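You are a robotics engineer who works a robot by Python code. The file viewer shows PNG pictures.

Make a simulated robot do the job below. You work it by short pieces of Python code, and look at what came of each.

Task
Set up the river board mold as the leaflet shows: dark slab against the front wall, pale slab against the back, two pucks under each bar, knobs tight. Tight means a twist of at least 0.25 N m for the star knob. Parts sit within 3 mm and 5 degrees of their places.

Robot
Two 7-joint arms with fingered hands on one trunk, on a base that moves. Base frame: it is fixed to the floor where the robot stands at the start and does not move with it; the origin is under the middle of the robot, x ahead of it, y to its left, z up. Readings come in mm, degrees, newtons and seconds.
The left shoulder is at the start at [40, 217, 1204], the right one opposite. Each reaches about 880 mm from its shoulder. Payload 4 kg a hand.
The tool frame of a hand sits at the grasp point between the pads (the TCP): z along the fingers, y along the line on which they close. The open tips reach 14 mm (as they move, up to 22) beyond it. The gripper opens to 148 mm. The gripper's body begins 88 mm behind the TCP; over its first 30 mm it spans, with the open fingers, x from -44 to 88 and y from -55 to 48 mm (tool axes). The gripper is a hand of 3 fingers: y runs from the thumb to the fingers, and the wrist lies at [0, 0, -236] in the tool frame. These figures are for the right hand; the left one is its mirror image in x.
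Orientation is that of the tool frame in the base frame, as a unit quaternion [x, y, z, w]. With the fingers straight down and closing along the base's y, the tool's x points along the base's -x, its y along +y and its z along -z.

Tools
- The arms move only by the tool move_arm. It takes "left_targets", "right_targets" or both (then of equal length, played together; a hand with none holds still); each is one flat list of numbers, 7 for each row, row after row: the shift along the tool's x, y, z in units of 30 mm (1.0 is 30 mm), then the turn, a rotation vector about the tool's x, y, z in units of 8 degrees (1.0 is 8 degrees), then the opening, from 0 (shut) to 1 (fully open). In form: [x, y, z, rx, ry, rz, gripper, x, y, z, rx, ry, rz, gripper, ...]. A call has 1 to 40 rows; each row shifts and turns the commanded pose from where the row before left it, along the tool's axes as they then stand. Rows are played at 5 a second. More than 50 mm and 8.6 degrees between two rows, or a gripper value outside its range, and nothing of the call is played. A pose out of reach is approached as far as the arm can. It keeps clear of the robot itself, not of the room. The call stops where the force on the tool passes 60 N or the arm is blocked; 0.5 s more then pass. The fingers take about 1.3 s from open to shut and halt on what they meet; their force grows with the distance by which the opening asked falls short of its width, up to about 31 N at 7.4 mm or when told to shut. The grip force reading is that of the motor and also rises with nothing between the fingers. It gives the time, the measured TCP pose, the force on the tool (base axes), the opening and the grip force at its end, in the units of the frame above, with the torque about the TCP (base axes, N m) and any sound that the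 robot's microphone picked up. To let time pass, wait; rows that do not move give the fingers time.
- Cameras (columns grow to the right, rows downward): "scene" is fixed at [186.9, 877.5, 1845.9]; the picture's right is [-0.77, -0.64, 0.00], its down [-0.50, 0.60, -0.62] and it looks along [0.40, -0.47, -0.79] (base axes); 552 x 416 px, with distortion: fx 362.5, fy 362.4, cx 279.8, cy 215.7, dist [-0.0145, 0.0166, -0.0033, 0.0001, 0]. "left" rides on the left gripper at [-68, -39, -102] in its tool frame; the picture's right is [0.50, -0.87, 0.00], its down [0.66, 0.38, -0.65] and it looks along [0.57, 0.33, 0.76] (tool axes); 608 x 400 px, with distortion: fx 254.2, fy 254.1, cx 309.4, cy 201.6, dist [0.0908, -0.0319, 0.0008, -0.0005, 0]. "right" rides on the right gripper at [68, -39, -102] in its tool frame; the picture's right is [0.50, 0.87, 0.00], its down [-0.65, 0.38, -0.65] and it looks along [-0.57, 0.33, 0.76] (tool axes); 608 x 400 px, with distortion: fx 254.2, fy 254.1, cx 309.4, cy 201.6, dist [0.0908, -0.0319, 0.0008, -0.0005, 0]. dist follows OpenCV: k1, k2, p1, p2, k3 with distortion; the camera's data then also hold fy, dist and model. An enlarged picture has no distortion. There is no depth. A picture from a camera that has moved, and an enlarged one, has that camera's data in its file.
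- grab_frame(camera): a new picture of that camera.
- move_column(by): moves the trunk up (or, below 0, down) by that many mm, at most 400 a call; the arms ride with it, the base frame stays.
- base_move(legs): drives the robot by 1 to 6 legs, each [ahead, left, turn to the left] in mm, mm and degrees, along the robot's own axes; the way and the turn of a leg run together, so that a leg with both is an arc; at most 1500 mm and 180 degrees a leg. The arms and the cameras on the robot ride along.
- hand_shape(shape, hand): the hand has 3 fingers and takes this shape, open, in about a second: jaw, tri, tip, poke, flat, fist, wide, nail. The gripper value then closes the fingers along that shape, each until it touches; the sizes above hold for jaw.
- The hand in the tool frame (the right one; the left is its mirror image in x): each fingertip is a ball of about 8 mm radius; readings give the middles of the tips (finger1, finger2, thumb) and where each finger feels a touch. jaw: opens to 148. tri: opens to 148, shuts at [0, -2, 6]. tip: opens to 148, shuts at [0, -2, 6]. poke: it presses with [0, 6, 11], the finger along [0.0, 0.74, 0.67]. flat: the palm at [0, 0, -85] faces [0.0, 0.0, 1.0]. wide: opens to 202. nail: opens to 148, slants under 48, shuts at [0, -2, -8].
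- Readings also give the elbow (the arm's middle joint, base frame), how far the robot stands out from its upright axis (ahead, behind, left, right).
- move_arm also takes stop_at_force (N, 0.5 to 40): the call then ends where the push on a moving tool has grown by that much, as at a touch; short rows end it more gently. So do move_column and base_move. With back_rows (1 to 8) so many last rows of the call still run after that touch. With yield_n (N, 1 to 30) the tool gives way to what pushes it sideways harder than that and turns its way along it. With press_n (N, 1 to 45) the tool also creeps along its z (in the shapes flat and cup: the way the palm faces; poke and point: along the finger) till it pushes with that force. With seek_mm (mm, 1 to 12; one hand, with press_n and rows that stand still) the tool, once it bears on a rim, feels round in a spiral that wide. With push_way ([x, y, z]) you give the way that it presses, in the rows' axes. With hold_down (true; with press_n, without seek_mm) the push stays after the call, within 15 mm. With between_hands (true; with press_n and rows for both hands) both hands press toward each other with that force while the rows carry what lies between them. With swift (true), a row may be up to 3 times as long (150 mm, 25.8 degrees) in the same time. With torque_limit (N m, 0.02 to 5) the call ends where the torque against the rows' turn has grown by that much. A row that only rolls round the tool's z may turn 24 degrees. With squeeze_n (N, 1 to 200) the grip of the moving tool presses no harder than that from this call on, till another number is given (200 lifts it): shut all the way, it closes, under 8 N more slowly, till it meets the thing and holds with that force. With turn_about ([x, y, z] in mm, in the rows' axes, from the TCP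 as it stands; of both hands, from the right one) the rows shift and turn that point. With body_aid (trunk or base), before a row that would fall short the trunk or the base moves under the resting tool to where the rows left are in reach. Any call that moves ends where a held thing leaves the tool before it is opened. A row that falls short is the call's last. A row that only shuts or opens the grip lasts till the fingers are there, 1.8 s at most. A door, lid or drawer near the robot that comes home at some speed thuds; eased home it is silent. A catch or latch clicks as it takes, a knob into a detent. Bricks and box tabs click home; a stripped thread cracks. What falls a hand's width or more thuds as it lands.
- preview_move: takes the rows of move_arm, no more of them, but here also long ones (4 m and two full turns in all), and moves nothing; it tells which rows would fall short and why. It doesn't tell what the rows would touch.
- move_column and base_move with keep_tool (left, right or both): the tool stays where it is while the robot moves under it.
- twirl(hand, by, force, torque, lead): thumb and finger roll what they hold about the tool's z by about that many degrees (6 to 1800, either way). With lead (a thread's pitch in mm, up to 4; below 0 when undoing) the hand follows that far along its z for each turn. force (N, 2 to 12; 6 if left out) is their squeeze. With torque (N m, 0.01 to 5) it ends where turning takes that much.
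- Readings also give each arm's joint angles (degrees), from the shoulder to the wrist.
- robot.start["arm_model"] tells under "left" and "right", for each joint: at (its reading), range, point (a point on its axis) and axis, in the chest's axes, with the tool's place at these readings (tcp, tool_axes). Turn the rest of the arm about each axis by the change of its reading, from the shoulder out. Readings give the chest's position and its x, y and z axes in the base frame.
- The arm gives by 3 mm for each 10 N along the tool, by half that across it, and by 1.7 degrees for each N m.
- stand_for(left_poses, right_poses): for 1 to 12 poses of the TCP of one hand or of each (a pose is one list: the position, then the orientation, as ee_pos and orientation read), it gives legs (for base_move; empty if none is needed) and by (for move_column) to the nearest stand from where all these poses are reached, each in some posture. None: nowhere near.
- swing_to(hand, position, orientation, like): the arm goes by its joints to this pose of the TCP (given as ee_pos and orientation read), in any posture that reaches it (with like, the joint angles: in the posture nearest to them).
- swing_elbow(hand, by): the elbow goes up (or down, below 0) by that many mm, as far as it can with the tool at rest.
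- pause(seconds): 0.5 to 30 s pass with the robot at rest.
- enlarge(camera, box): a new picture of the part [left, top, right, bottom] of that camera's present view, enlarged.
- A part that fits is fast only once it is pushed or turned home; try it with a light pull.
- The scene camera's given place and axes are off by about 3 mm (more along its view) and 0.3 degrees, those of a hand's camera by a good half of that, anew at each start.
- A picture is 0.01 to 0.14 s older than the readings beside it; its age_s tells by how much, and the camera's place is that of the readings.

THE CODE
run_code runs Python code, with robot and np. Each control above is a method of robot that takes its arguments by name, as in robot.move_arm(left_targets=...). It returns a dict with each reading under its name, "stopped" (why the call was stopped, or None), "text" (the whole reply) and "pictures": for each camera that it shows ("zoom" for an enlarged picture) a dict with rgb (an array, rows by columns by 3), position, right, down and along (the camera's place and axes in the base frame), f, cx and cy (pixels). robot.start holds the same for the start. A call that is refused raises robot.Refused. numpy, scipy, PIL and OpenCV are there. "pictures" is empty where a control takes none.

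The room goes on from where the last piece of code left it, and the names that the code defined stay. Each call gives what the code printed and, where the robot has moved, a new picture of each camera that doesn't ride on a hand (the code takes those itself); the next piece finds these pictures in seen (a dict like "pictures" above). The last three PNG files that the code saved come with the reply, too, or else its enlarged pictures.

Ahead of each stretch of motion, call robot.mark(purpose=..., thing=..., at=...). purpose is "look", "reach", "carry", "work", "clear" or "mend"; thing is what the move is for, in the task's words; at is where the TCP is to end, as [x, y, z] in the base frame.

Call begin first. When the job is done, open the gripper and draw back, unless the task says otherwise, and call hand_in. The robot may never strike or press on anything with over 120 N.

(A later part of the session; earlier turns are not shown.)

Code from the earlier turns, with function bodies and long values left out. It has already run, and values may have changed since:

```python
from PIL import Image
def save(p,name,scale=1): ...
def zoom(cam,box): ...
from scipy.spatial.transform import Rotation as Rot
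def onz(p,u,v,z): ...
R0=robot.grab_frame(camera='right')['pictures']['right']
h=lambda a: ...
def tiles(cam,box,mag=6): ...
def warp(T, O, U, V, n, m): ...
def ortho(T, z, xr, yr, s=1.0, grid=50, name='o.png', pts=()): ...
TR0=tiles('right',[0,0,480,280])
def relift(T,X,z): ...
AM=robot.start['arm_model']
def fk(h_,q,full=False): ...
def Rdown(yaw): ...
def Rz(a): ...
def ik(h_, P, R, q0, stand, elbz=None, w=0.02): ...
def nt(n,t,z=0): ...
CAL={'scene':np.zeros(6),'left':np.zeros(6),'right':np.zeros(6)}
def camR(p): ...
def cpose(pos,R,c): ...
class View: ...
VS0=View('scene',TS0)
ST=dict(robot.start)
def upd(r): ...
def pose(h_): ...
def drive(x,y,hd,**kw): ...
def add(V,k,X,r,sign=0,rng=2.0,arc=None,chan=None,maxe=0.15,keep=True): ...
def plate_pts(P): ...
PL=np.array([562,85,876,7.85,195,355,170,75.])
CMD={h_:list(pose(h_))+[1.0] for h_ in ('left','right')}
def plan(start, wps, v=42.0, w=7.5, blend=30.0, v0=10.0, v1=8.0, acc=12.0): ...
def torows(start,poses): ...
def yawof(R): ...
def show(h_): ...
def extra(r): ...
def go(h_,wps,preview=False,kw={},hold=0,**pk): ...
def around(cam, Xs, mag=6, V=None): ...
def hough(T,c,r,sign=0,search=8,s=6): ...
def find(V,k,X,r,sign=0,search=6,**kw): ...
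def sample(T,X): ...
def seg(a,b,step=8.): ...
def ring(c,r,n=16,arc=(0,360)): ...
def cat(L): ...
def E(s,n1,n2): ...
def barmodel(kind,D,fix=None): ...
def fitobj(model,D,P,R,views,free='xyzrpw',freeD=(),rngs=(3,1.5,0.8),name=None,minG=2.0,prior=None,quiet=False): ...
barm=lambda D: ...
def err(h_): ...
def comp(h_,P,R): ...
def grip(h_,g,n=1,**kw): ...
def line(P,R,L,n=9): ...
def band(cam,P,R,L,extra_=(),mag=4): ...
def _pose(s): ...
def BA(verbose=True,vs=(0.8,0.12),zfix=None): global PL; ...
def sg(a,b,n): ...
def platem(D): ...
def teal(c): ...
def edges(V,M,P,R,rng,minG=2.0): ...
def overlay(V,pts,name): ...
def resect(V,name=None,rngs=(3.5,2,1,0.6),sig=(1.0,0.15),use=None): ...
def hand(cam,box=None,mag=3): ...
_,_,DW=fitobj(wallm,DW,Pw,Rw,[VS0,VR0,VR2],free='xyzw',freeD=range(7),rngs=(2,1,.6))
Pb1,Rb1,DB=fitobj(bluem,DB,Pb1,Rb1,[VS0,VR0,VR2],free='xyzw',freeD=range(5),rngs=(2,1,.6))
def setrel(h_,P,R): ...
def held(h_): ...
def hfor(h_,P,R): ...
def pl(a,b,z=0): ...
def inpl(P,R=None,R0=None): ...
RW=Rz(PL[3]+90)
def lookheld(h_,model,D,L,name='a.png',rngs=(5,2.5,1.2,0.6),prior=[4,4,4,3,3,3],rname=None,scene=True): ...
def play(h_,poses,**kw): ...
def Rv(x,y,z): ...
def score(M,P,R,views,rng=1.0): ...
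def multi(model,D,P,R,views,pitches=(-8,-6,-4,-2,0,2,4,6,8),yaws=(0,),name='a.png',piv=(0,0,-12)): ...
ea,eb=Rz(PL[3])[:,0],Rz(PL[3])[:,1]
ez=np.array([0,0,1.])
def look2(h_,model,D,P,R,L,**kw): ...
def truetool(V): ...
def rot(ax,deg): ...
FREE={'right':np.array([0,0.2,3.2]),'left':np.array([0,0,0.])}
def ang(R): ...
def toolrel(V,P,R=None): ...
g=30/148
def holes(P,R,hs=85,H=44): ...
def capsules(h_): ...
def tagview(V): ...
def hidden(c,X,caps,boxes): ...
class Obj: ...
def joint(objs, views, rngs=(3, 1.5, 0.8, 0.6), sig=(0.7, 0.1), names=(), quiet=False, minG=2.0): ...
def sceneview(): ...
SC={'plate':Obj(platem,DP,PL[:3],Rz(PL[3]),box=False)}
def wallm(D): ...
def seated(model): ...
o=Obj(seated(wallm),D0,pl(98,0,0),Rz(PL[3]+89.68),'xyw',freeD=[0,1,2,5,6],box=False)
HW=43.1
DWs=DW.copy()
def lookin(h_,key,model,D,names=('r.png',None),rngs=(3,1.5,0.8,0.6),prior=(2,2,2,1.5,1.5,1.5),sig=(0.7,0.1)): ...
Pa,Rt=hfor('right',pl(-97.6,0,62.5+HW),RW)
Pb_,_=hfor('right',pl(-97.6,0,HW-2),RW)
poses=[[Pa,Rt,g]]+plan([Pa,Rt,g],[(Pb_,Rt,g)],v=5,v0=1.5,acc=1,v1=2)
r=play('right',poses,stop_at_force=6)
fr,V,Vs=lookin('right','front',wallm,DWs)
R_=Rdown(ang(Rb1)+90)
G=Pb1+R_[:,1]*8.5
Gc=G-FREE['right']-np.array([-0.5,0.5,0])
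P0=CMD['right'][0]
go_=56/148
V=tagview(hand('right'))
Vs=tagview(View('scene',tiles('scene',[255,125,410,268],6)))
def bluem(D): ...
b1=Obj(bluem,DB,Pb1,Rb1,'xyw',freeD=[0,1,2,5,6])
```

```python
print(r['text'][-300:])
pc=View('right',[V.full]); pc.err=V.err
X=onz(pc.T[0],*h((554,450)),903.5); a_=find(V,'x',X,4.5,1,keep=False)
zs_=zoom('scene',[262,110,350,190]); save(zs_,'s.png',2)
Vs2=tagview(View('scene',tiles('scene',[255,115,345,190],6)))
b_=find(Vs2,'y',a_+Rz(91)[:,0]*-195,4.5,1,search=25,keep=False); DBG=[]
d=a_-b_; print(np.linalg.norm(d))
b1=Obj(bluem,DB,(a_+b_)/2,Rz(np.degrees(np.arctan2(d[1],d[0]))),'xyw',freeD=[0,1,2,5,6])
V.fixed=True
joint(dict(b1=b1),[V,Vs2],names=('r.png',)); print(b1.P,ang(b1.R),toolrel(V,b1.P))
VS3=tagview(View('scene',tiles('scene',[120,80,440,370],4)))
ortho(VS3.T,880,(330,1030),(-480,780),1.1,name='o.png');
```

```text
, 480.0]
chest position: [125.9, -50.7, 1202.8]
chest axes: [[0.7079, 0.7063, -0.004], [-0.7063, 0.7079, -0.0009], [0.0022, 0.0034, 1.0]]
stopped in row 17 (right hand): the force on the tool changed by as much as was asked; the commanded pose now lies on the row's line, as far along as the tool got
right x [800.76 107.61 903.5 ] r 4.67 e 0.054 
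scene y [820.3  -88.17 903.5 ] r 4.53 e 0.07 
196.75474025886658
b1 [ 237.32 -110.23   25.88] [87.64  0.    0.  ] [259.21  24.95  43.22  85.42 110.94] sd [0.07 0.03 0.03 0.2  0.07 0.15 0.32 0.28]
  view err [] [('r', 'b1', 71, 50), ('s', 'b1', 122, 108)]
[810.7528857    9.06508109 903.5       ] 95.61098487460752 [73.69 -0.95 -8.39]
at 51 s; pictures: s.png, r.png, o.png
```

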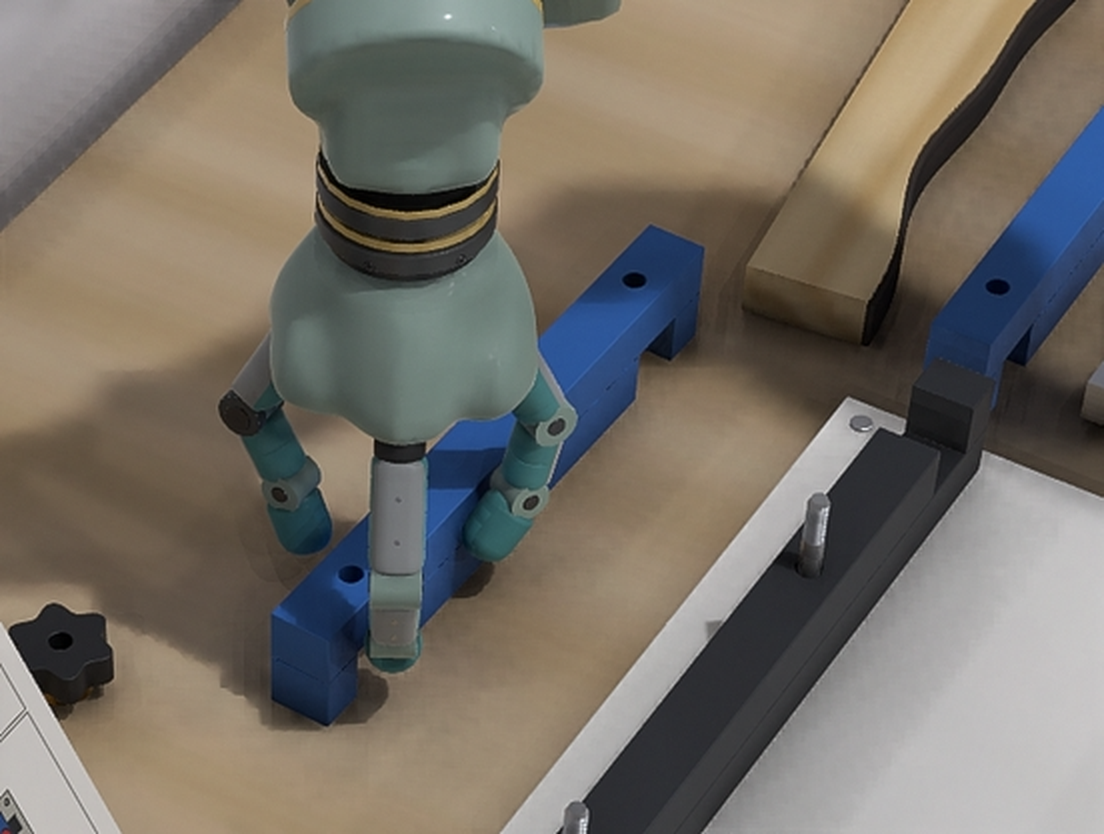

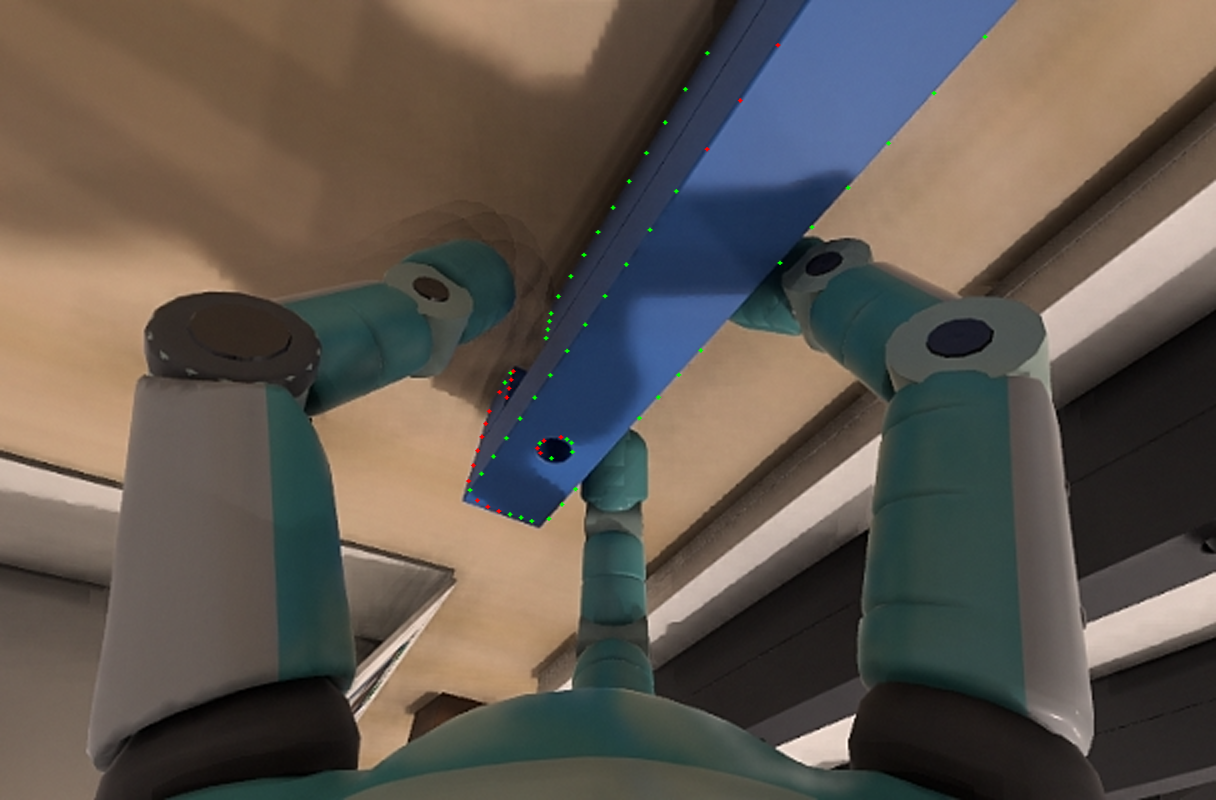

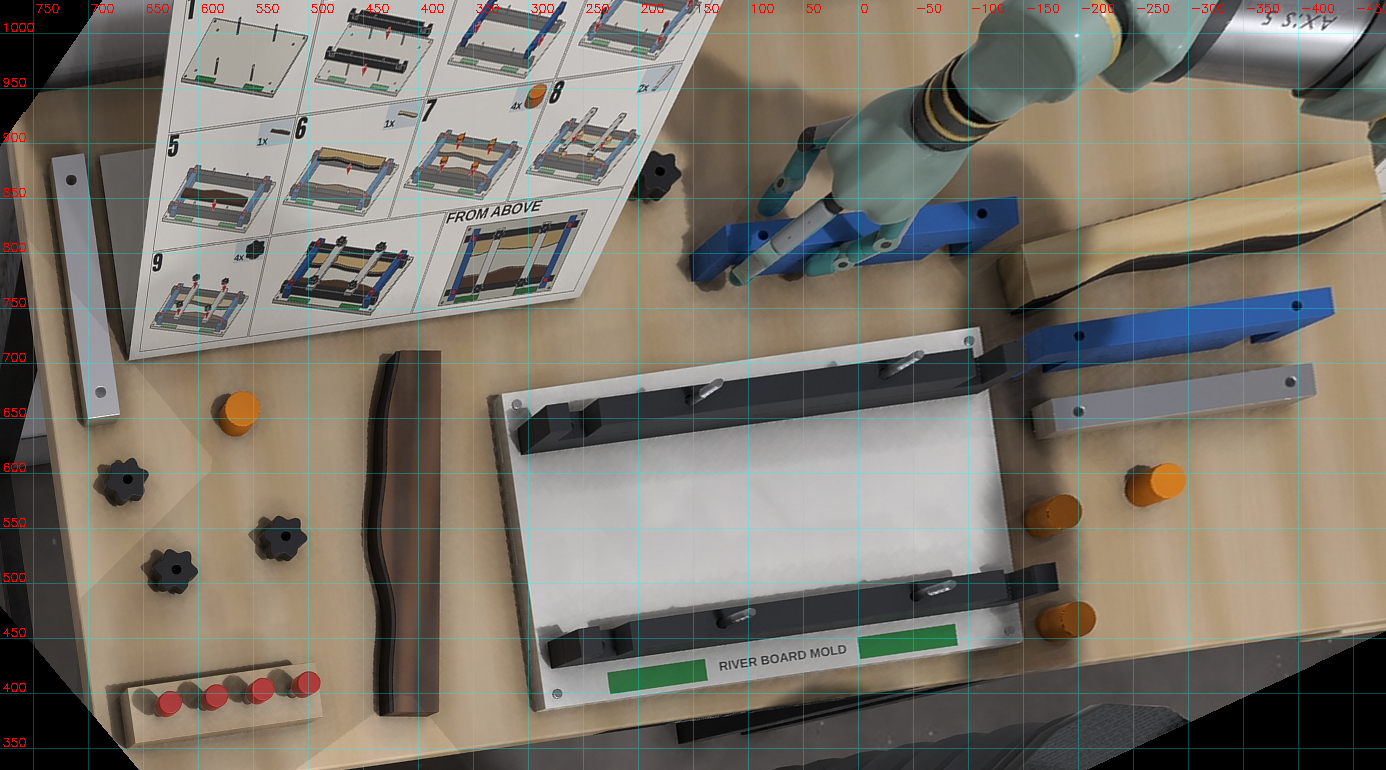

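```python
R_=Rdown(ang(b1.R)+90); G=b1.P+R_[:,1]*8.5; G[2]=903.5-14+6; Gc=G-np.array([-0.3,1.2,2.8])
P0=CMD['right'][0]; Pm=Gc+R_[:,0]*((P0-Gc)@R_[:,0]+6)
robot.mark(purpose='reach',thing='blue end wall',at=G.tolist())
go('right',[(Pm,R_,go_),(Gc,R_,go_)],v=22,v0=5,v1=5,acc=7,blend=4)
V=tagview(hand('right')); Vs2=tagview(View('scene',tiles('scene',[255,115,345,190],6)))
b1.freeD=[]; b1.D[:]=[259.6,24.9,43.3,195,4.48,84.4,110.7]; DB=b1.D.copy()
joint(dict(plate=SC['plate'],b1=b1),[V,Vs2],names=('r.png',)); print(b1.P,ang(b1.R),toolrel(V,b1.P))
```

```text
right t 53.1 P [804.    5.  892.1] yaw 185.68 zdir [-0.25  0.07] err [ 1.4 -2.  -0.6] F [0.0, 0.0, -0.2] M [-0.01, 0.03, 0.0] open 56.8 grip 0.0 
   tips [[31.9, 18.7, 6.3], [-31.2, 18.6, 5.8], [-0.2, -35.7, 5.7]] q [93.4, 57.4, -109.9, 80.1, -110.6, 87.4, 35.4] elb [665.4, -233.6, 1206.1] stopped None
   | right joints allow a turn about the tool's z of: [140.0, -210.0]
b1 [ 237.37 -110.4    25.88] [87.67  0.    0.  ]  sd [0.08 0.06 0.04]
  view err [[0.18, -1.01, -0.71, 0.06, -0.02, -0.04]] [('r', 'plate', 12, 11), ('r', 'b1', 98, 88), ('s', 'plate', 44, 43), ('s', 'b1', 102, 92)]
[810.82450031   8.91098687 903.5       ] 95.63842489370606 [ -1.86  -8.69 -10.  ]
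at 53 s; pictures: scene, r.png
```

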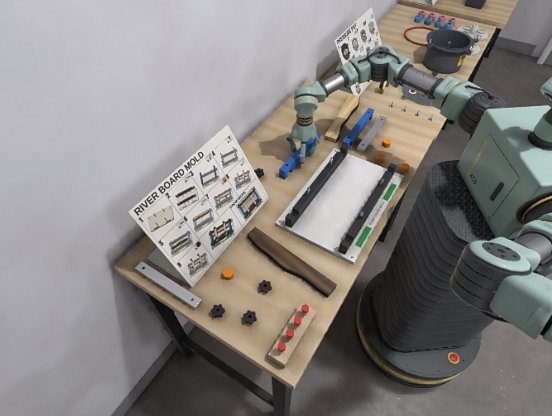

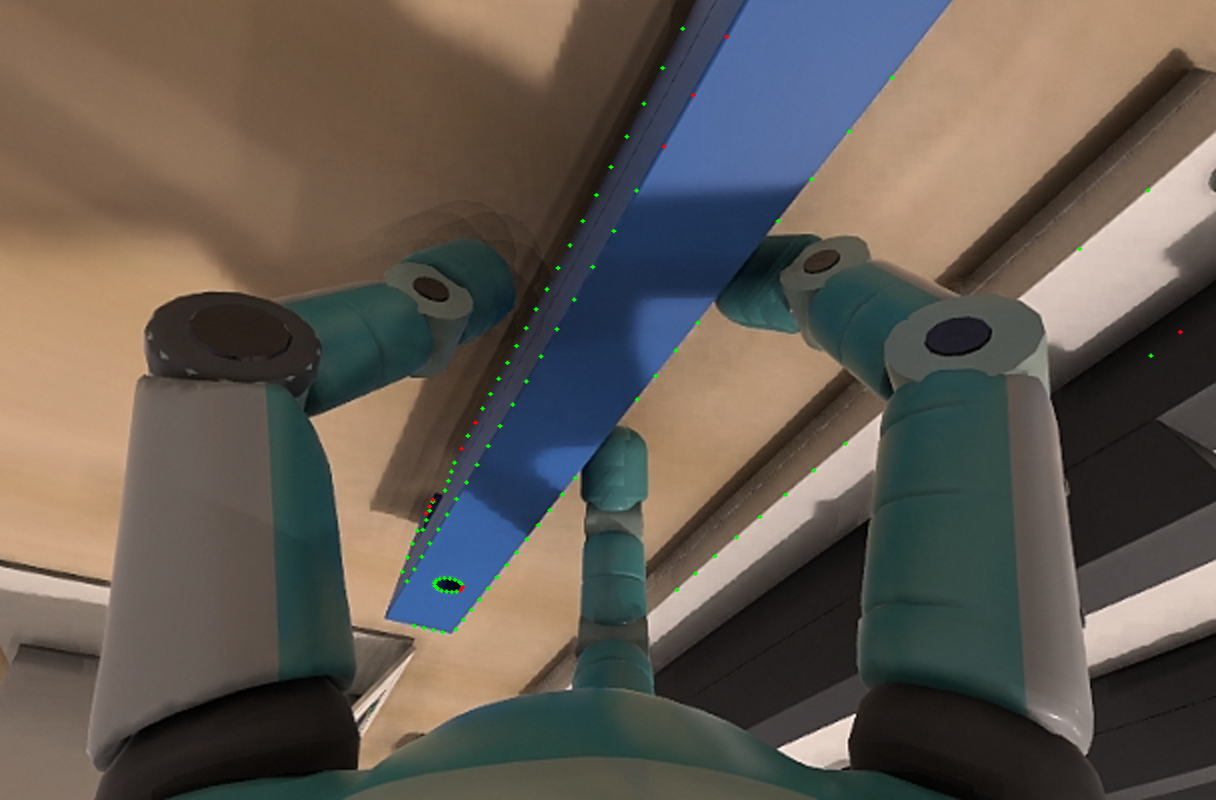

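```python
g=29.5/148
grip('right',g)
setrel('right',b1.P,b1.R); HB=43.3
RB=Rz(PL[3]+180); Pt,Rt=hfor('right',pl(0.5,177.7,HB+49),RB); P0=CMD['right'][0]
robot.mark(purpose='carry',thing='blue end wall',at=hfor('right',pl(0,177.5,HB),RB)[0].tolist())
zt=P0[2]+118
path=[(np.r_[P0[:2],zt],None,g),(np.r_[Pt[:2],zt],Rt,g),(Pt,Rt,g)]
go('right',path,v=30,w=7,v0=4,acc=7,v1=3,blend=25,hold=1)
for k in('front','back'): SC[k].free=''
bl,V,Vs=lookin('right','blueL',bluem,DB,names=('r.png','s.png'),rngs=(5,2.5,1.2,.6),prior=(3,3,3,3,3,3)); holes(bl.P,bl.R,97.5,HB)
```

```text
right t 54.4 P [803.2   6.1 892.3] yaw 185.68 zdir [-0.25  0.07] err [ 0.6 -0.9 -0.4] F [1.1, -1.1, -0.8] M [0.01, -0.03, 0.04] open 31.1 grip 16.2 
   tips [[6.0, 11.4, -0.2], [-5.8, 10.4, 0.1], [-0.9, -23.8, 5.1]] q [93.4, 57.3, -109.8, 80.2, -110.6, 87.4, 35.5] elb [667.7, -230.1, 1206.8] stopped None
   | left_mean force: [0.06, -0.02, -0.09] | right_mean force: [-0.05, -0.05, -0.01] | right_touch: [[4.9, 7.4, 1.4], [-4.2, 7.2, 1.4], [-0.2, -18.2, 6.3]] | right joints allow a turn about the tool's z of: [140.0, -210.0]
rel [ -1.06  -8.37 -10.8 ]
right t 57.4 P [ 711.3   93.  1012.1] yaw 218.82 zdir [-0.16  0.2 ] err [0.4 0.5 1.4] F [-0.1, 0.5, 0.5] M [0.02, 0.02, 0.0] open 29.6 grip 0.1 
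   tips [[19.8, 11.0, 4.5], [-20.3, 11.3, 5.9], [-0.3, -23.3, 5.5]] q [108.1, 49.3, -109.5, 94.0, -109.6, 100.3, 17.2] elb [665.1, -187.3, 1278.0] stopped stopped in row 13 (right hand): the held thing left the tool; the commanded pose is now the measured one
   | right joints allow a turn about the tool's z of: [160.0, -190.0] | stopped in row 13 (right hand): the held thing left the tool; the commanded pose is now the measured one
blueL [155.26  -7.96 140.52] [119.38  -2.39   3.41]  sd [0.27 0.18 0.52 0.2  0.29 0.09]
  view err [[-1.57, 0.41, 2.35, -0.27, 0.37, -0.25]] [('r', 'plate', 15, 13), ('r', 'back', 44, 32), ('r', 'front', 97, 86), ('r', 'blueL', 30, 16), ('s', 'plate', 126, 125), ('s', 'back', 126, 99), ('s', 'front', 170, 154), ('s', 'blueL', 7, 4)]
  true-cmd [-2.42  2.6   1.5 ]
  bottom hole [104.35  77.23 101.4 ] top [107.48  76.93 144.58]
  bottom hole [199.92 -92.55  93.27] top [203.05 -92.85 136.46]
at 57 s; pictures: scene, r.png, s.png
```

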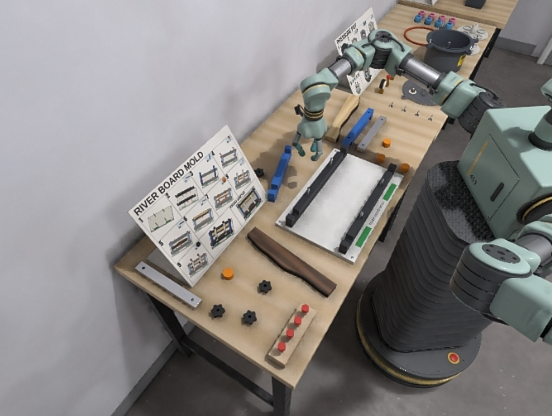

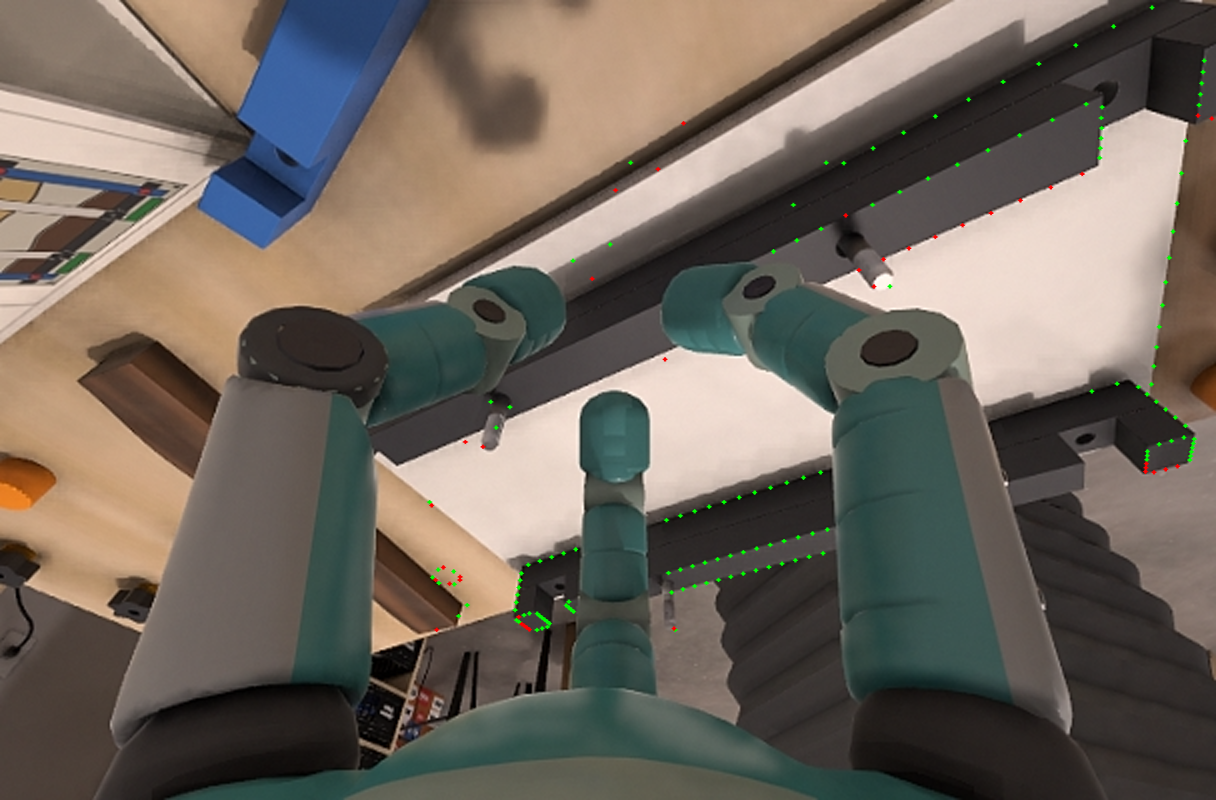

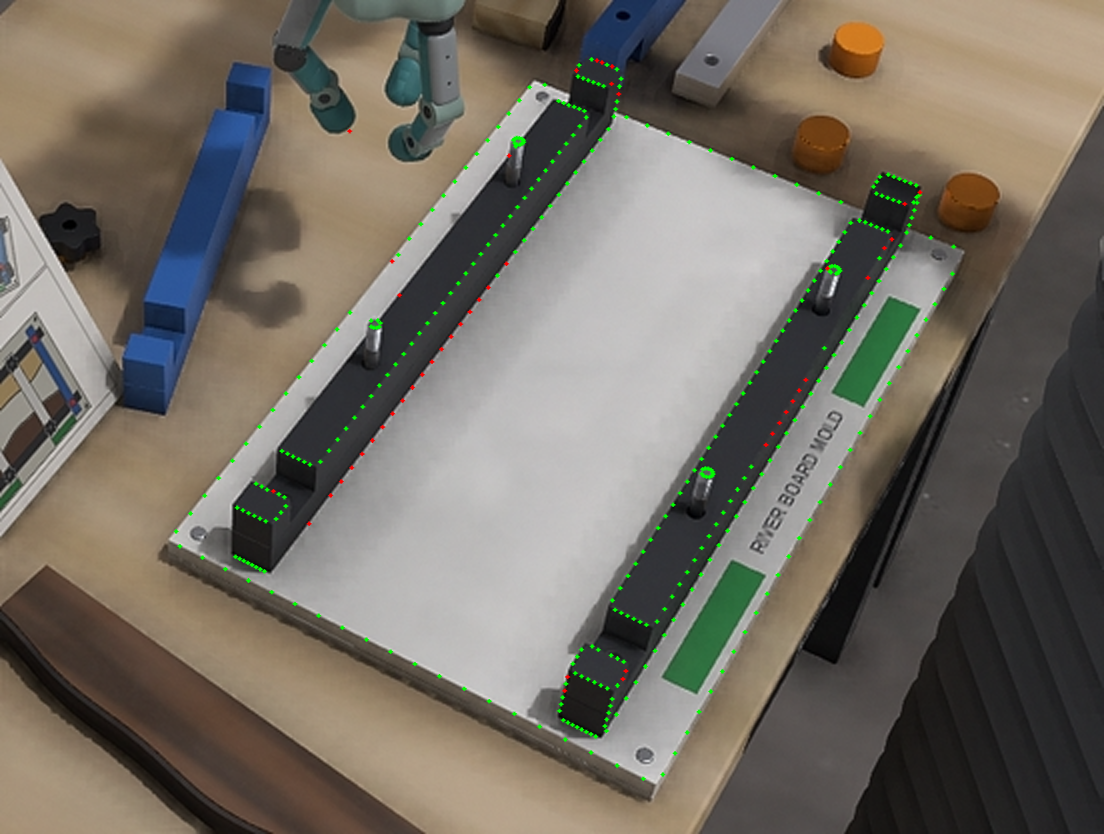

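```python
print(ST['text'])
CMD['right']=[pose('right')[0]-np.array([1.5,-1.2,2.0]),pose('right')[1],g]
VS4=tagview(View('scene',tiles('scene',[235,120,330,215],6)))
a=ortho(VS4.T,903.5,(680,930),(-20,330),3,name=None); b=ortho(VS0.T,903.5,(680,930),(-20,330),3,name=None)
Image.fromarray(np.vstack([a,b])).save('a.png')
save(zoom('scene',[245,165,300,215]),'s.png',2)
```

```text
t: 57.4
left_ee_pos: [-155.5, 486.0, 1173.0]
left_orientation: [-0.382, 0.924, -0.002, -0.001]
left_wrist_force: [0.8, -0.6, 0.7]
left_moment: [0.01, -0.03, 0.01]
left_opening: 147.9
left_grip_force: 0.1
left_shape: jaw
left_fingertips: [[-70.6, 41.2, 5.4], [71.2, 40.4, 6.8], [-0.2, -81.7, 5.9]]
left_joint angles: [112.2, 19.5, 63.5, 106.2, 19.8, 126.2, 92.3]
left_elbow: [114.5, 446.1, 1344.3]
right_ee_pos: [711.3, 93.0, 1012.1]
right_orientation: [0.902, -0.432, -0.002, -0.001]
right_wrist_force: [-0.1, 0.5, 0.5]
right_moment: [0.02, 0.02, 0.0]
right_opening: 29.6
right_grip_force: 0.1
right_shape: jaw
right_fingertips: [[19.8, 11.0, 4.5], [-20.3, 11.3, 5.9], [-0.3, -23.3, 5.5]]
right_joint angles: [108.1, 49.3, -109.5, 94.0, -109.6, 100.3, 17.2]
right_elbow: [665.1, -187.3, 1278.0]
right joints allow a turn about the tool's z of: [160.0, -190.0]
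trunk travel left (down, up): [-376.0, 130.0]
robot x, y, heading: [122.5, -54.8, 45.0]
stands out: [587.0, 276.0, 633.0, 551.0]
chest position: [126.9, -51.3, 1204.3]
chest axes: [[0.7079, 0.7063, -0.0041], [-0.7063, 0.7079, 0.0], [0.0029, 0.0029, 1.0]]
stopped in row 13 (right hand): the held thing left the tool; the commanded pose is now the measured one
at 57 s; pictures: a.png, s.png
```

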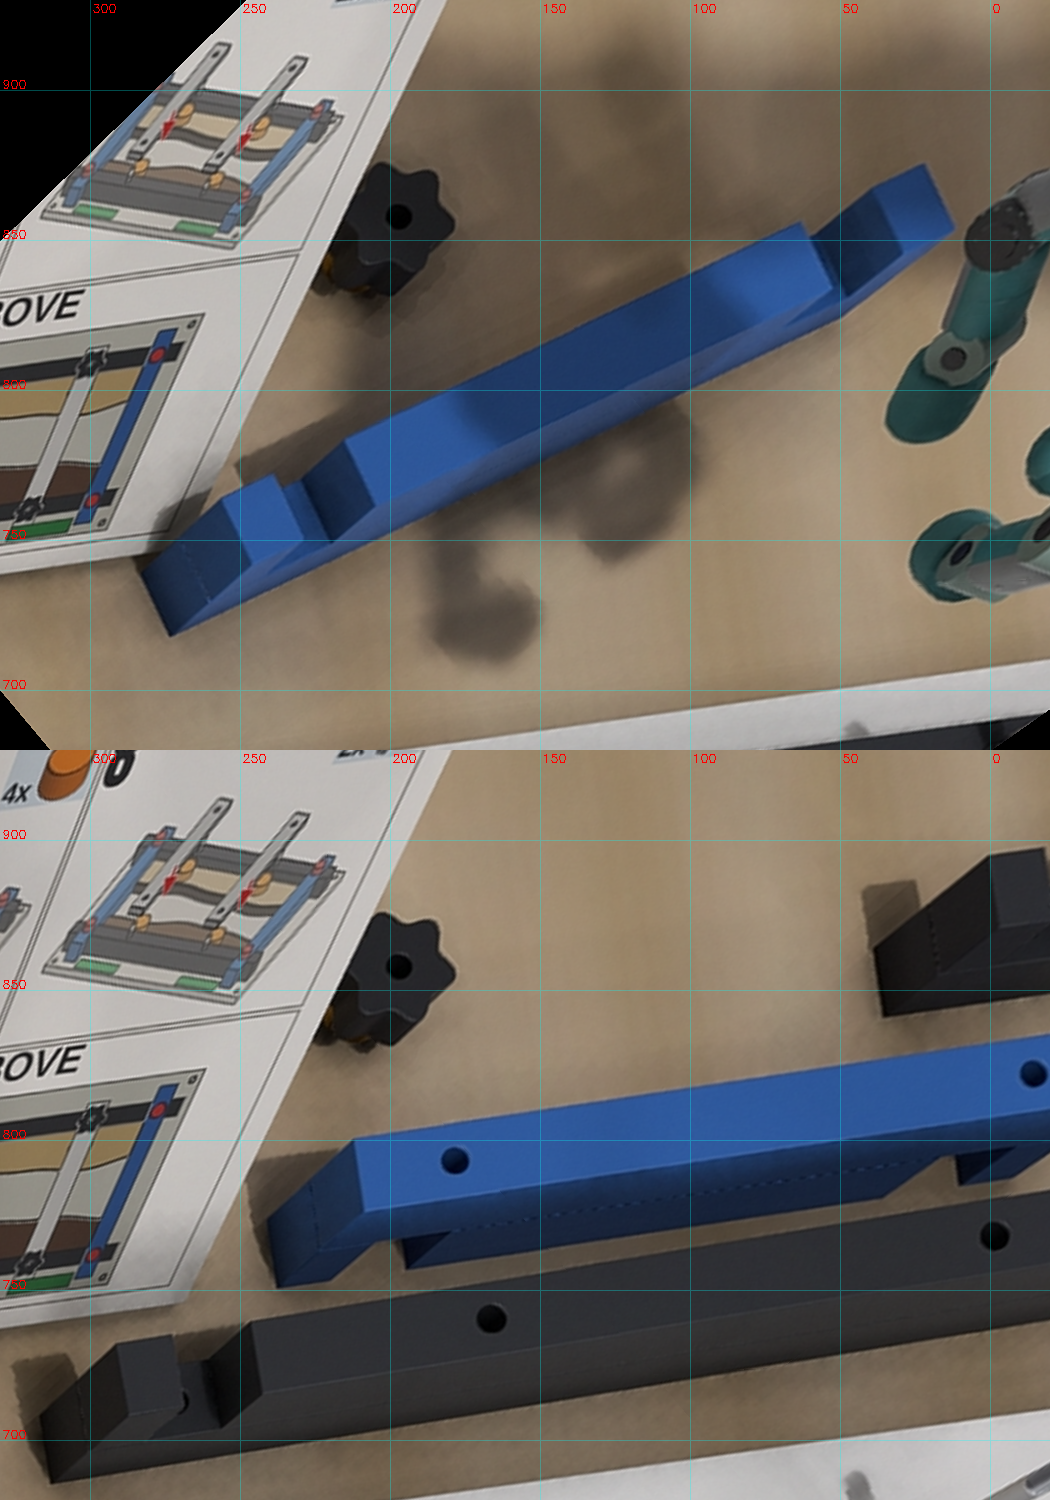

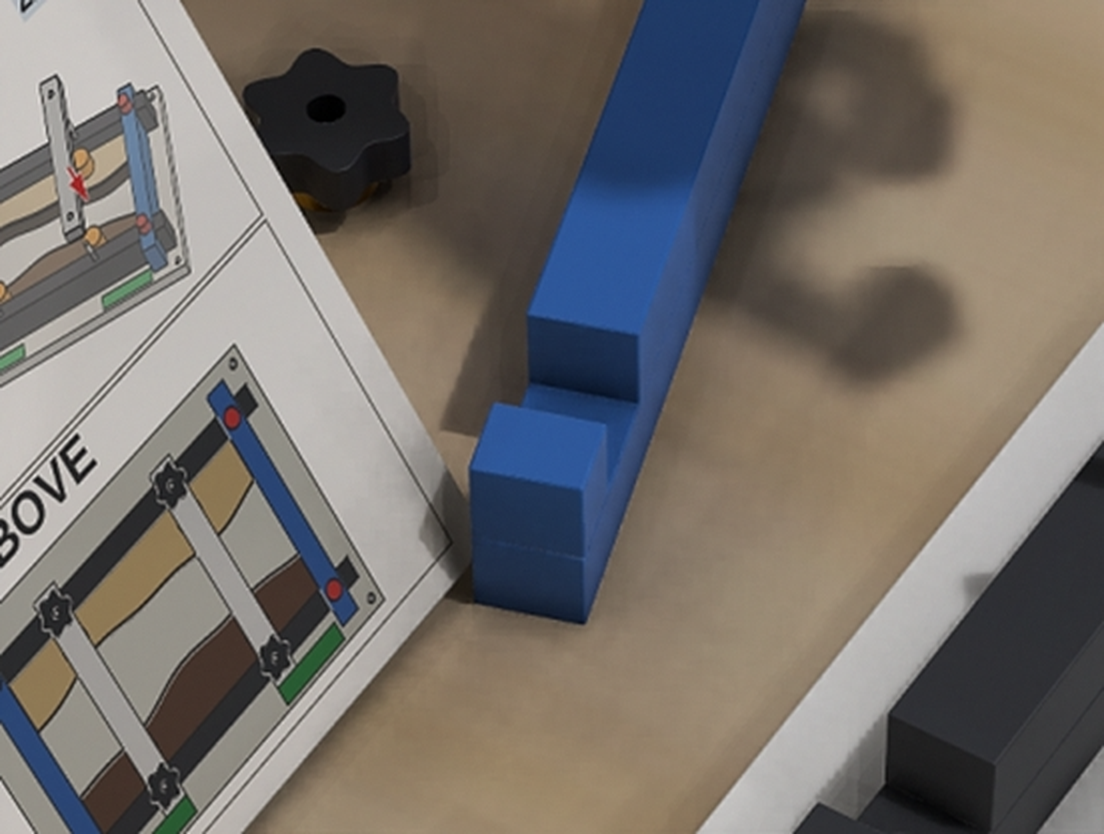

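```python
Du=np.array([259.6,24.9,43.3,195,0,84.4,110.7])
bu=Obj(wallm,Du,[807.5,134.5,903.5],Rz(115.9),'xyw',prior=[5]*6)
joint(dict(bu=bu),[VS4],rngs=(4,2,1,.6)); print(bu.P,ang(bu.R))
stand=[122.5,-54.8,45.0,1204]; f_=Rz(45)[:,0]; l_=Rz(45)[:,1]
def Rhand(z,y): z=np.array(z,float);y=np.array(y,float); return np.stack([np.cross(y,z),y,z],1)
def track(h_,q,poses,stand):
    worst=0;mn=999; lo,hi=np.array(AM[h_]['range']).T
    for P,R,_ in poses:
        Rb=Rz(stand[2]); c=np.array([stand[0],stand[1],stand[3]])+Rb@np.array([9,3,0]); Pc=Rb.T@(P-c); Rc=Rb.T@R
        for it in range(8):
            p,r,pts,ax=fk(h_,q,True); e=np.r_[Pc-p,Rot.from_matrix(Rc@r.T).as_rotvec()*200]
            J=np.vstack([np.cross(ax,p-pts).T,ax.T*200]); Ji=J.T@np.linalg.inv(J@J.T+25*np.eye(6))
            gq=-((q-(lo+hi)/2)/((hi-lo)/2))**5*0.03
            q=np.clip(q+np.degrees(Ji@e+(np.eye(7)-np.linalg.pinv(J)@J)@gq),lo,hi)
        worst=max(worst,np.linalg.norm(e)); mn=min(mn,np.minimum(q-lo,hi-q).min())
    return q,round(worst,1),round(mn),(Rb@pts[3]+c).round()
C=np.array([122.5,-54.8,0])+f_*470+[0,0,1130]; print(C)
sr=[np.array([800,130,1020.]),Rdown(205.9),0]; qr=np.array(ST['right_joint angles']); qr,*_=track('right',qr,plan(CMD['right'],[sr]),stand)
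ql=np.array(ST['left_joint angles'])
for nm,y in (('-f',-f_),('+f',f_),('up',ez),('down',-ez)):
    q,w,mn,el=track('right',qr,plan(sr,[(C,Rhand(l_,y),0)]),stand); print('right y',nm,q.round(),w,mn,el)
    sl=[C+l_*80,Rhand(-l_,y),0]
    q,w,mn,el=track('left',ql,plan(CMD['left'],[sl]),stand); print('left y',nm,q.round(),w,mn,el)
    for yw in (98,278):
        q2,w,mn,el=track('left',q,plan(sl,[(pl(0,177,130),Rdown(yw),0),(pl(0,177,35),Rdown(yw),0)]),stand); print('      place',yw,q2.round(),w,mn,el,round(np.degrees(Rot.from_matrix(sl[1].T@Rdown(yw)).magnitude())))
```

```text
bu [252.84  13.77  25.88] [107.56   0.     0.  ]  sd [0.07 0.03 0.02]
  view err [] [('s', 'bu', 181, 172)]
[808.93072304 134.01754922 903.5       ] 115.52781986214542
[ 454.84018716  277.54018716 1130.        ]
right y -f [ 57.  42. -56. 108. -54.  44.  16.] 0.0 36 [ 644. -159. 1062.]
left y -f [116.  -4. 147. 101.  -8. 164. 172.] 151.8 0 [ 247.  361. 1347.]
      place 98 [120. -23. 147. 100.  61.  58. 172.] 280.6 0 [ 309.  258. 1356.] 143
      place 278 [123. -23. 147. 103. -95. -52. 172.] 901.6 0 [ 302.  251. 1374.] 101
right y +f [ 79.  47. -89. 108. -10.  34. 163.] 151.1 0 [ 669. -163. 1154.]
left y +f [120.  -6. 147. 106.  20. 159.  36.] 45.0 0 [ 249.  347. 1365.]
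      place 98 [120. -23. 147. 100.  61.  58. 172.] 280.6 0 [ 309.  258. 1356.] 101
      place 278 [125. -23. 147. 102.  54.  52.  20.] 340.1 0 [ 298.  247. 1383.] 143
right y up [ 62.  44. -65. 108. -43.  39.  99.] 0.0 36 [ 653. -163. 1087.]
left y up [ 54.  51. -52. 105. -46.  55.  94.] 157.3 0 [ -41.  470. 1075.]
      place 98 [  98.   -3. -116.   73.  129.  -80.  147.] 0.0 6 [ 290.  351. 1246.] 154
      place 278 [  94.   -2. -108.   73. -107.   88.  100.] 0.0 21 [ 285.  360. 1220.] 96
right y down [ 55.  41. -53. 108. -58.  46. -72.] 0.0 28 [ 639. -157. 1052.]
left y down [119.  -7. 147. 106.  17. 163. 122.] 37.9 0 [ 253.  344. 1362.]
      place 98 [120. -23. 147. 100.  61.  58. 172.] 280.6 0 [ 309.  258. 1356.] 96
      place 278 [123. -23. 147. 103. -95. -52. 172.] 338.4 0 [ 302.  251. 1374.] 154
at 57 s; pictures: none, as the robot has not moved
```

```python
RHr=Rhand(l_,-f_); RHl=Rhand(-l_,-f_)
go('left',[(C+l_*120,RHl,0.42)],preview=True)
L0=robot.grab_frame(camera='left')['pictures']['left']
VL0=View('left',tiles('left',[0,40,608,260],3))
# finger side faces, seen in each camera's own nominal frame
def camframe(V): return [dict(p,position=np.zeros(3),right=np.array([1.,0,0]),down=np.array([0,1.,0]),along=np.array([0,0,1.])) for p in V.raw]
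a=warp(camframe(VL0),[-120,-70,100],[.16,0,0],[0,.16,0],1500,500)[:,::-1]
b=warp(camframe(View('right',TR0))+camframe(View('right',[R0])),[-120+.16,-70,100],[.16,0,0],[0,.16,0],1500,500)
Image.fromarray(np.vstack([a,b])).save('a.png')
```

```text
19 left hand would fall short: row 12, 13, 14, 15, 16, 17, 18 (row 12: joint 6, 7 at its end (1 is at the shoulder); short by 4.0 mm and 1.0 degrees; another posture of the arm reaches the last pose; with body_aid the robot looks for a place from which the rows are in reach)
left fingertips at the last pose, as now bent (base frame): [[345.0, 327.0, 1060.0], [345.0, 327.0, 1202.0], [432.0, 414.0, 1131.0]]
at 57 s; pictures: scene, a.png
```

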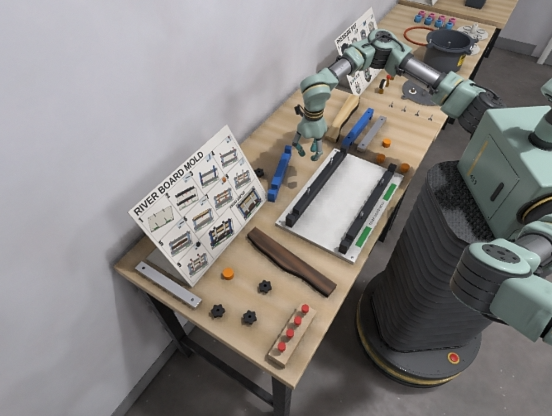

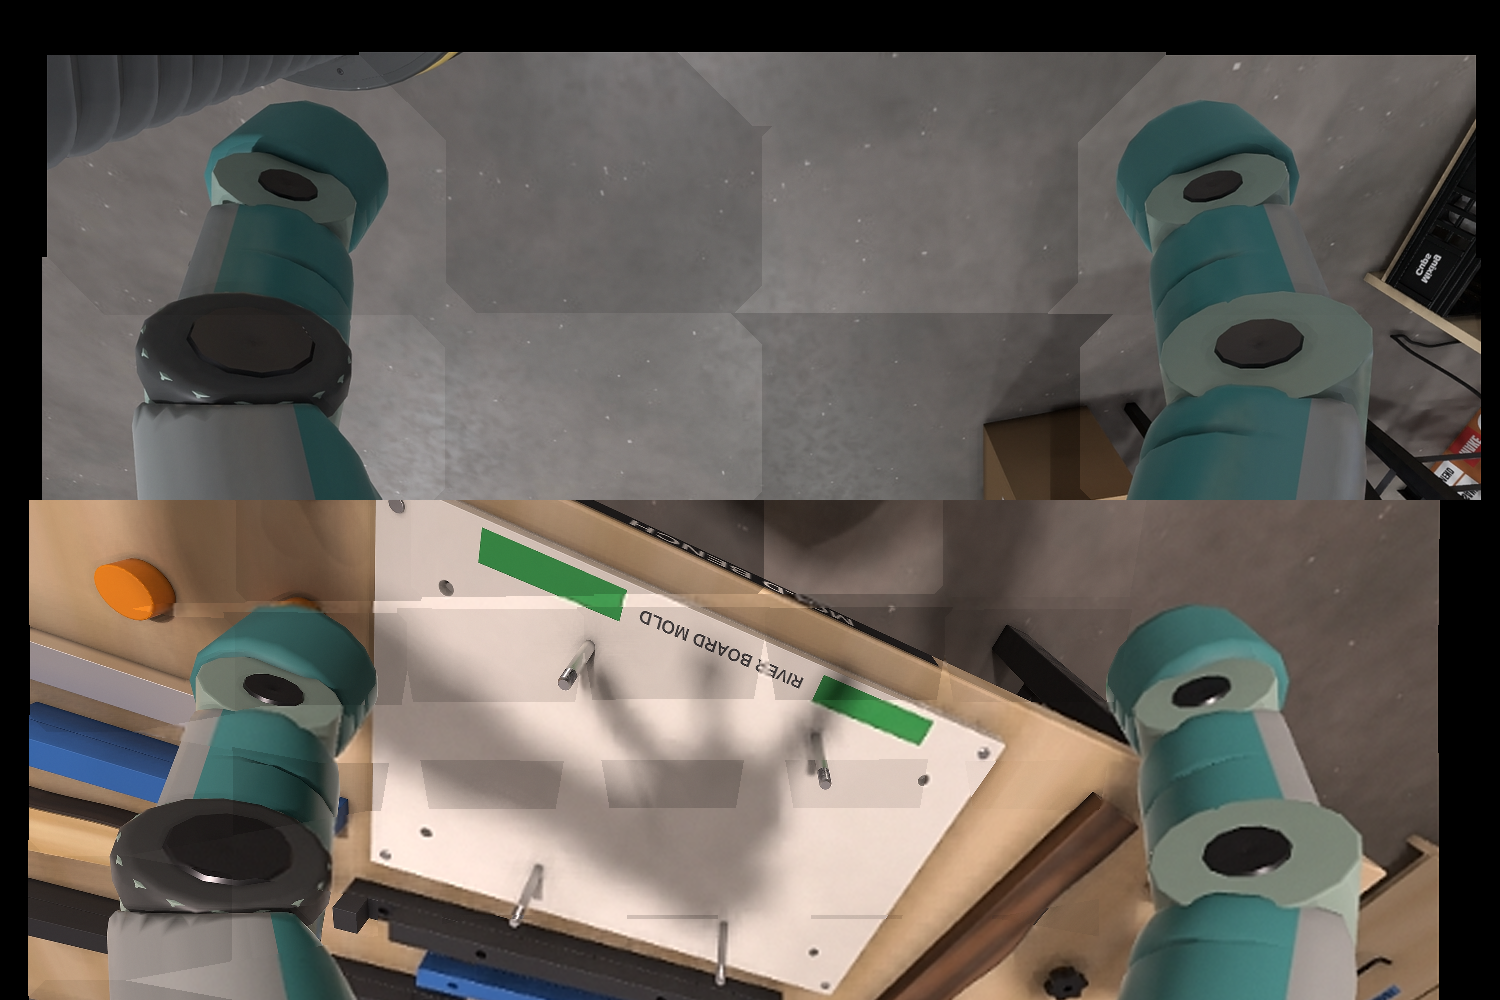

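```python
CAL['left']=np.array([0,0.5,0.4,0,0,0.])
R_=Rdown(ang(bu.R)+90); G=bu.P+R_[:,1]*8.5-R_[:,0]*3; G[2]=903.5-13+6; Gc=G-np.array([-0.3,0.6,2.3])
robot.mark(purpose='mend',thing='blue end wall',at=G.tolist())
go('right',[(Gc+[0,0,55],R_,go_),(Gc,R_,go_)],v=30,blend=25,v1=5,acc=10)
V=tagview(hand('right')); Vs2=tagview(View('scene',tiles('scene',[240,120,330,215],6)))
joint(dict(plate=SC['plate'],back=SC['back'],bu=bu),[V,Vs2],names=('r.png',)); print(bu.P,ang(bu.R),toolrel(V,bu.P))
```

```text
right t 59.7 P [803.1 132.5 897.1] yaw 205.32 zdir [0.16 0.04] err [2.8 0.  2.9] F [0.2, -0.8, 0.3] M [-0.03, 0.01, -0.02] open 54.8 grip 0.2 
   tips [[31.6, 18.5, 6.6], [-31.2, 18.4, 5.8], [0.2, -36.1, 5.8]] q [91.0, 38.1, -107.7, 61.0, -107.4, 89.7, 14.8] elb [664.8, -108.0, 1203.1] stopped None
   | right joints allow a turn about the tool's z of: [160.0, -180.0]
bu [252.84  13.76  25.88] [107.49   0.     0.  ]  sd [0.08 0.06 0.04]
  view err [[0.19, -0.16, 1.04, -0.05, -0.08, -0.08]] [('r', 'plate', 15, 15), ('r', 'back', 9, 7), ('r', 'bu', 124, 99), ('s', 'plate', 39, 37), ('s', 'back', 52, 33), ('s', 'bu', 102, 96)]
[808.92731661 134.01475153 903.5       ] 115.4586250186429 [ 1.4  -7.76 -4.78]
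at 60 s; pictures: scene, r.png
```

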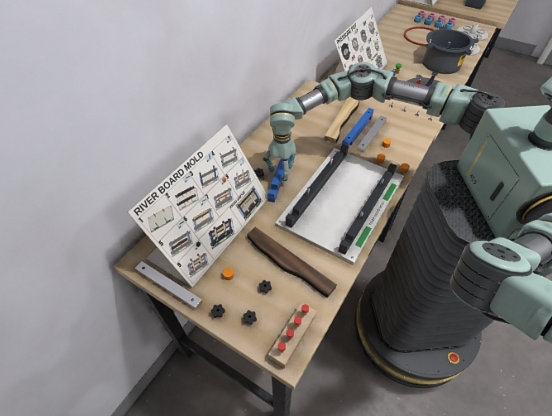

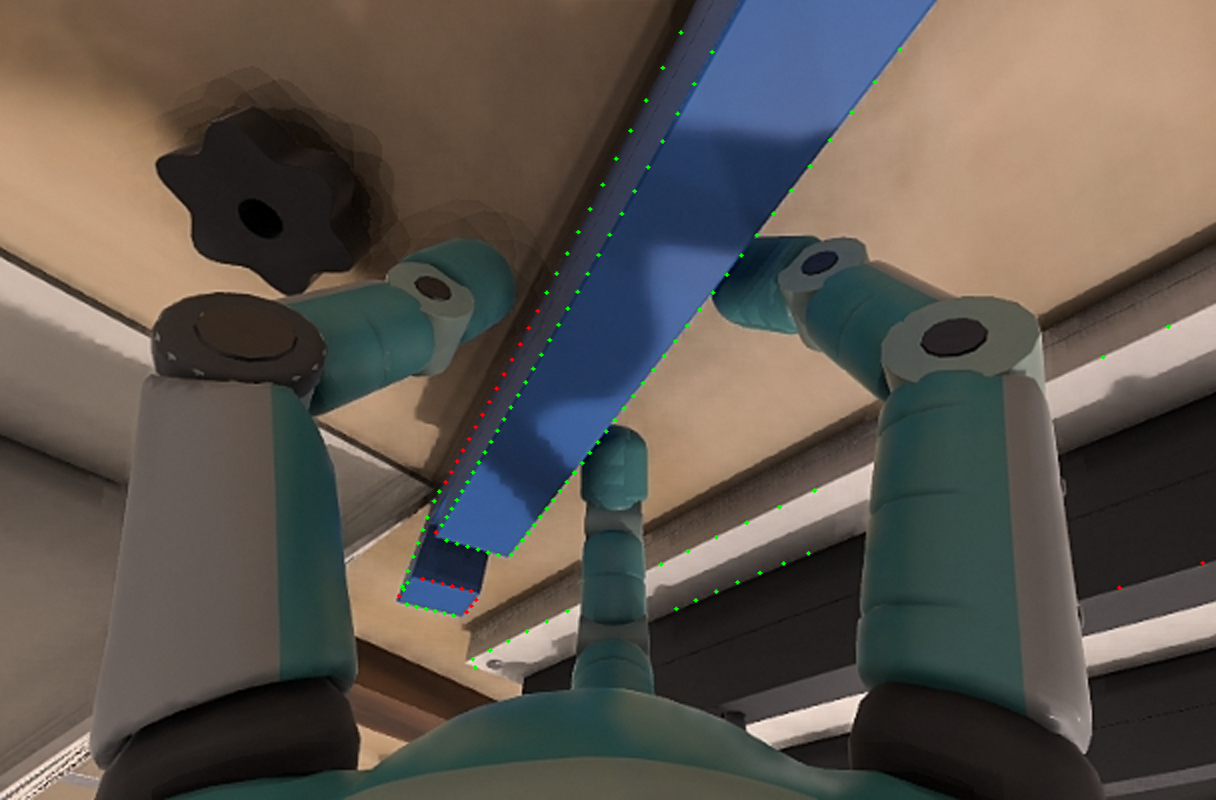

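```python
Pc,Rc=CMD['right'][:2]
play('right',[[Pc-2.7*ez,Rc,46/148],[Pc-2.7*ez,Rc,0]])
V=tagview(hand('right'))
joint(dict(plate=SC['plate'],back=SC['back'],bu=bu),[V],rngs=(5,2.5,1.2,.6)); print(toolrel(V,bu.P))
setrel('right',bu.P,bu.R)
P0=CMD['right'][0]
robot.mark(purpose='mend',thing='blue end wall',at=C.tolist())
path=[(P0+[-6,-3,130],None,0),(C+[30,-50,10],Rhand(rot(f_,-18)@l_,-f_),0),(C,RHr,0)]
go('right',path,preview=True,v=30,w=6.5,v0=4,acc=6,v1=4,blend=45)
print(Rhand(rot(f_,-18)@l_,-f_)[:,2])
```

```text
right t 61.7 P [801.4 131.5 894.1] yaw 205.32 zdir [0.16 0.04] err [ 1.1 -1.   2.6] F [-1.1, -0.2, -0.3] M [0.02, -0.01, 0.01] open 35.3 grip 0.2 
   tips [[26.7, 15.7, 5.2], [-8.8, 7.5, 6.8], [0.3, -31.9, 5.8]] q [90.7, 38.1, -107.6, 60.9, -107.4, 89.3, 15.0] elb [664.7, -108.3, 1200.7] stopped None
   | right_touch: [-, [-10.3, -0.2, 7.0], [0.2, -25.3, 6.2]] | right joints allow a turn about the tool's z of: [160.0, -180.0]
bu [259.87  12.54  25.88] [110.47   0.     0.  ]  sd [0.48 0.29 0.07]
  view err [[-0.27, -0.25, 0.18, -0.0, -0.13, -0.18]] [('r', 'plate', 13, 7), ('r', 'back', 12, 4), ('r', 'bu', 104, 95)]
[  5.12 -14.4   -8.11]
rel [  5.62 -14.82 -12.  ]
24 every row is in reach
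right fingertips at the last pose, as now bent (base frame): [[442.0, 270.0, 1107.0], [447.0, 277.0, 1142.0], [475.0, 303.0, 1133.0]]
[-0.67249851  0.67249851 -0.30901699]
at 62 s; pictures: scene, 672_zoom.png, 673_zoom.png, 674_zoom.png
```

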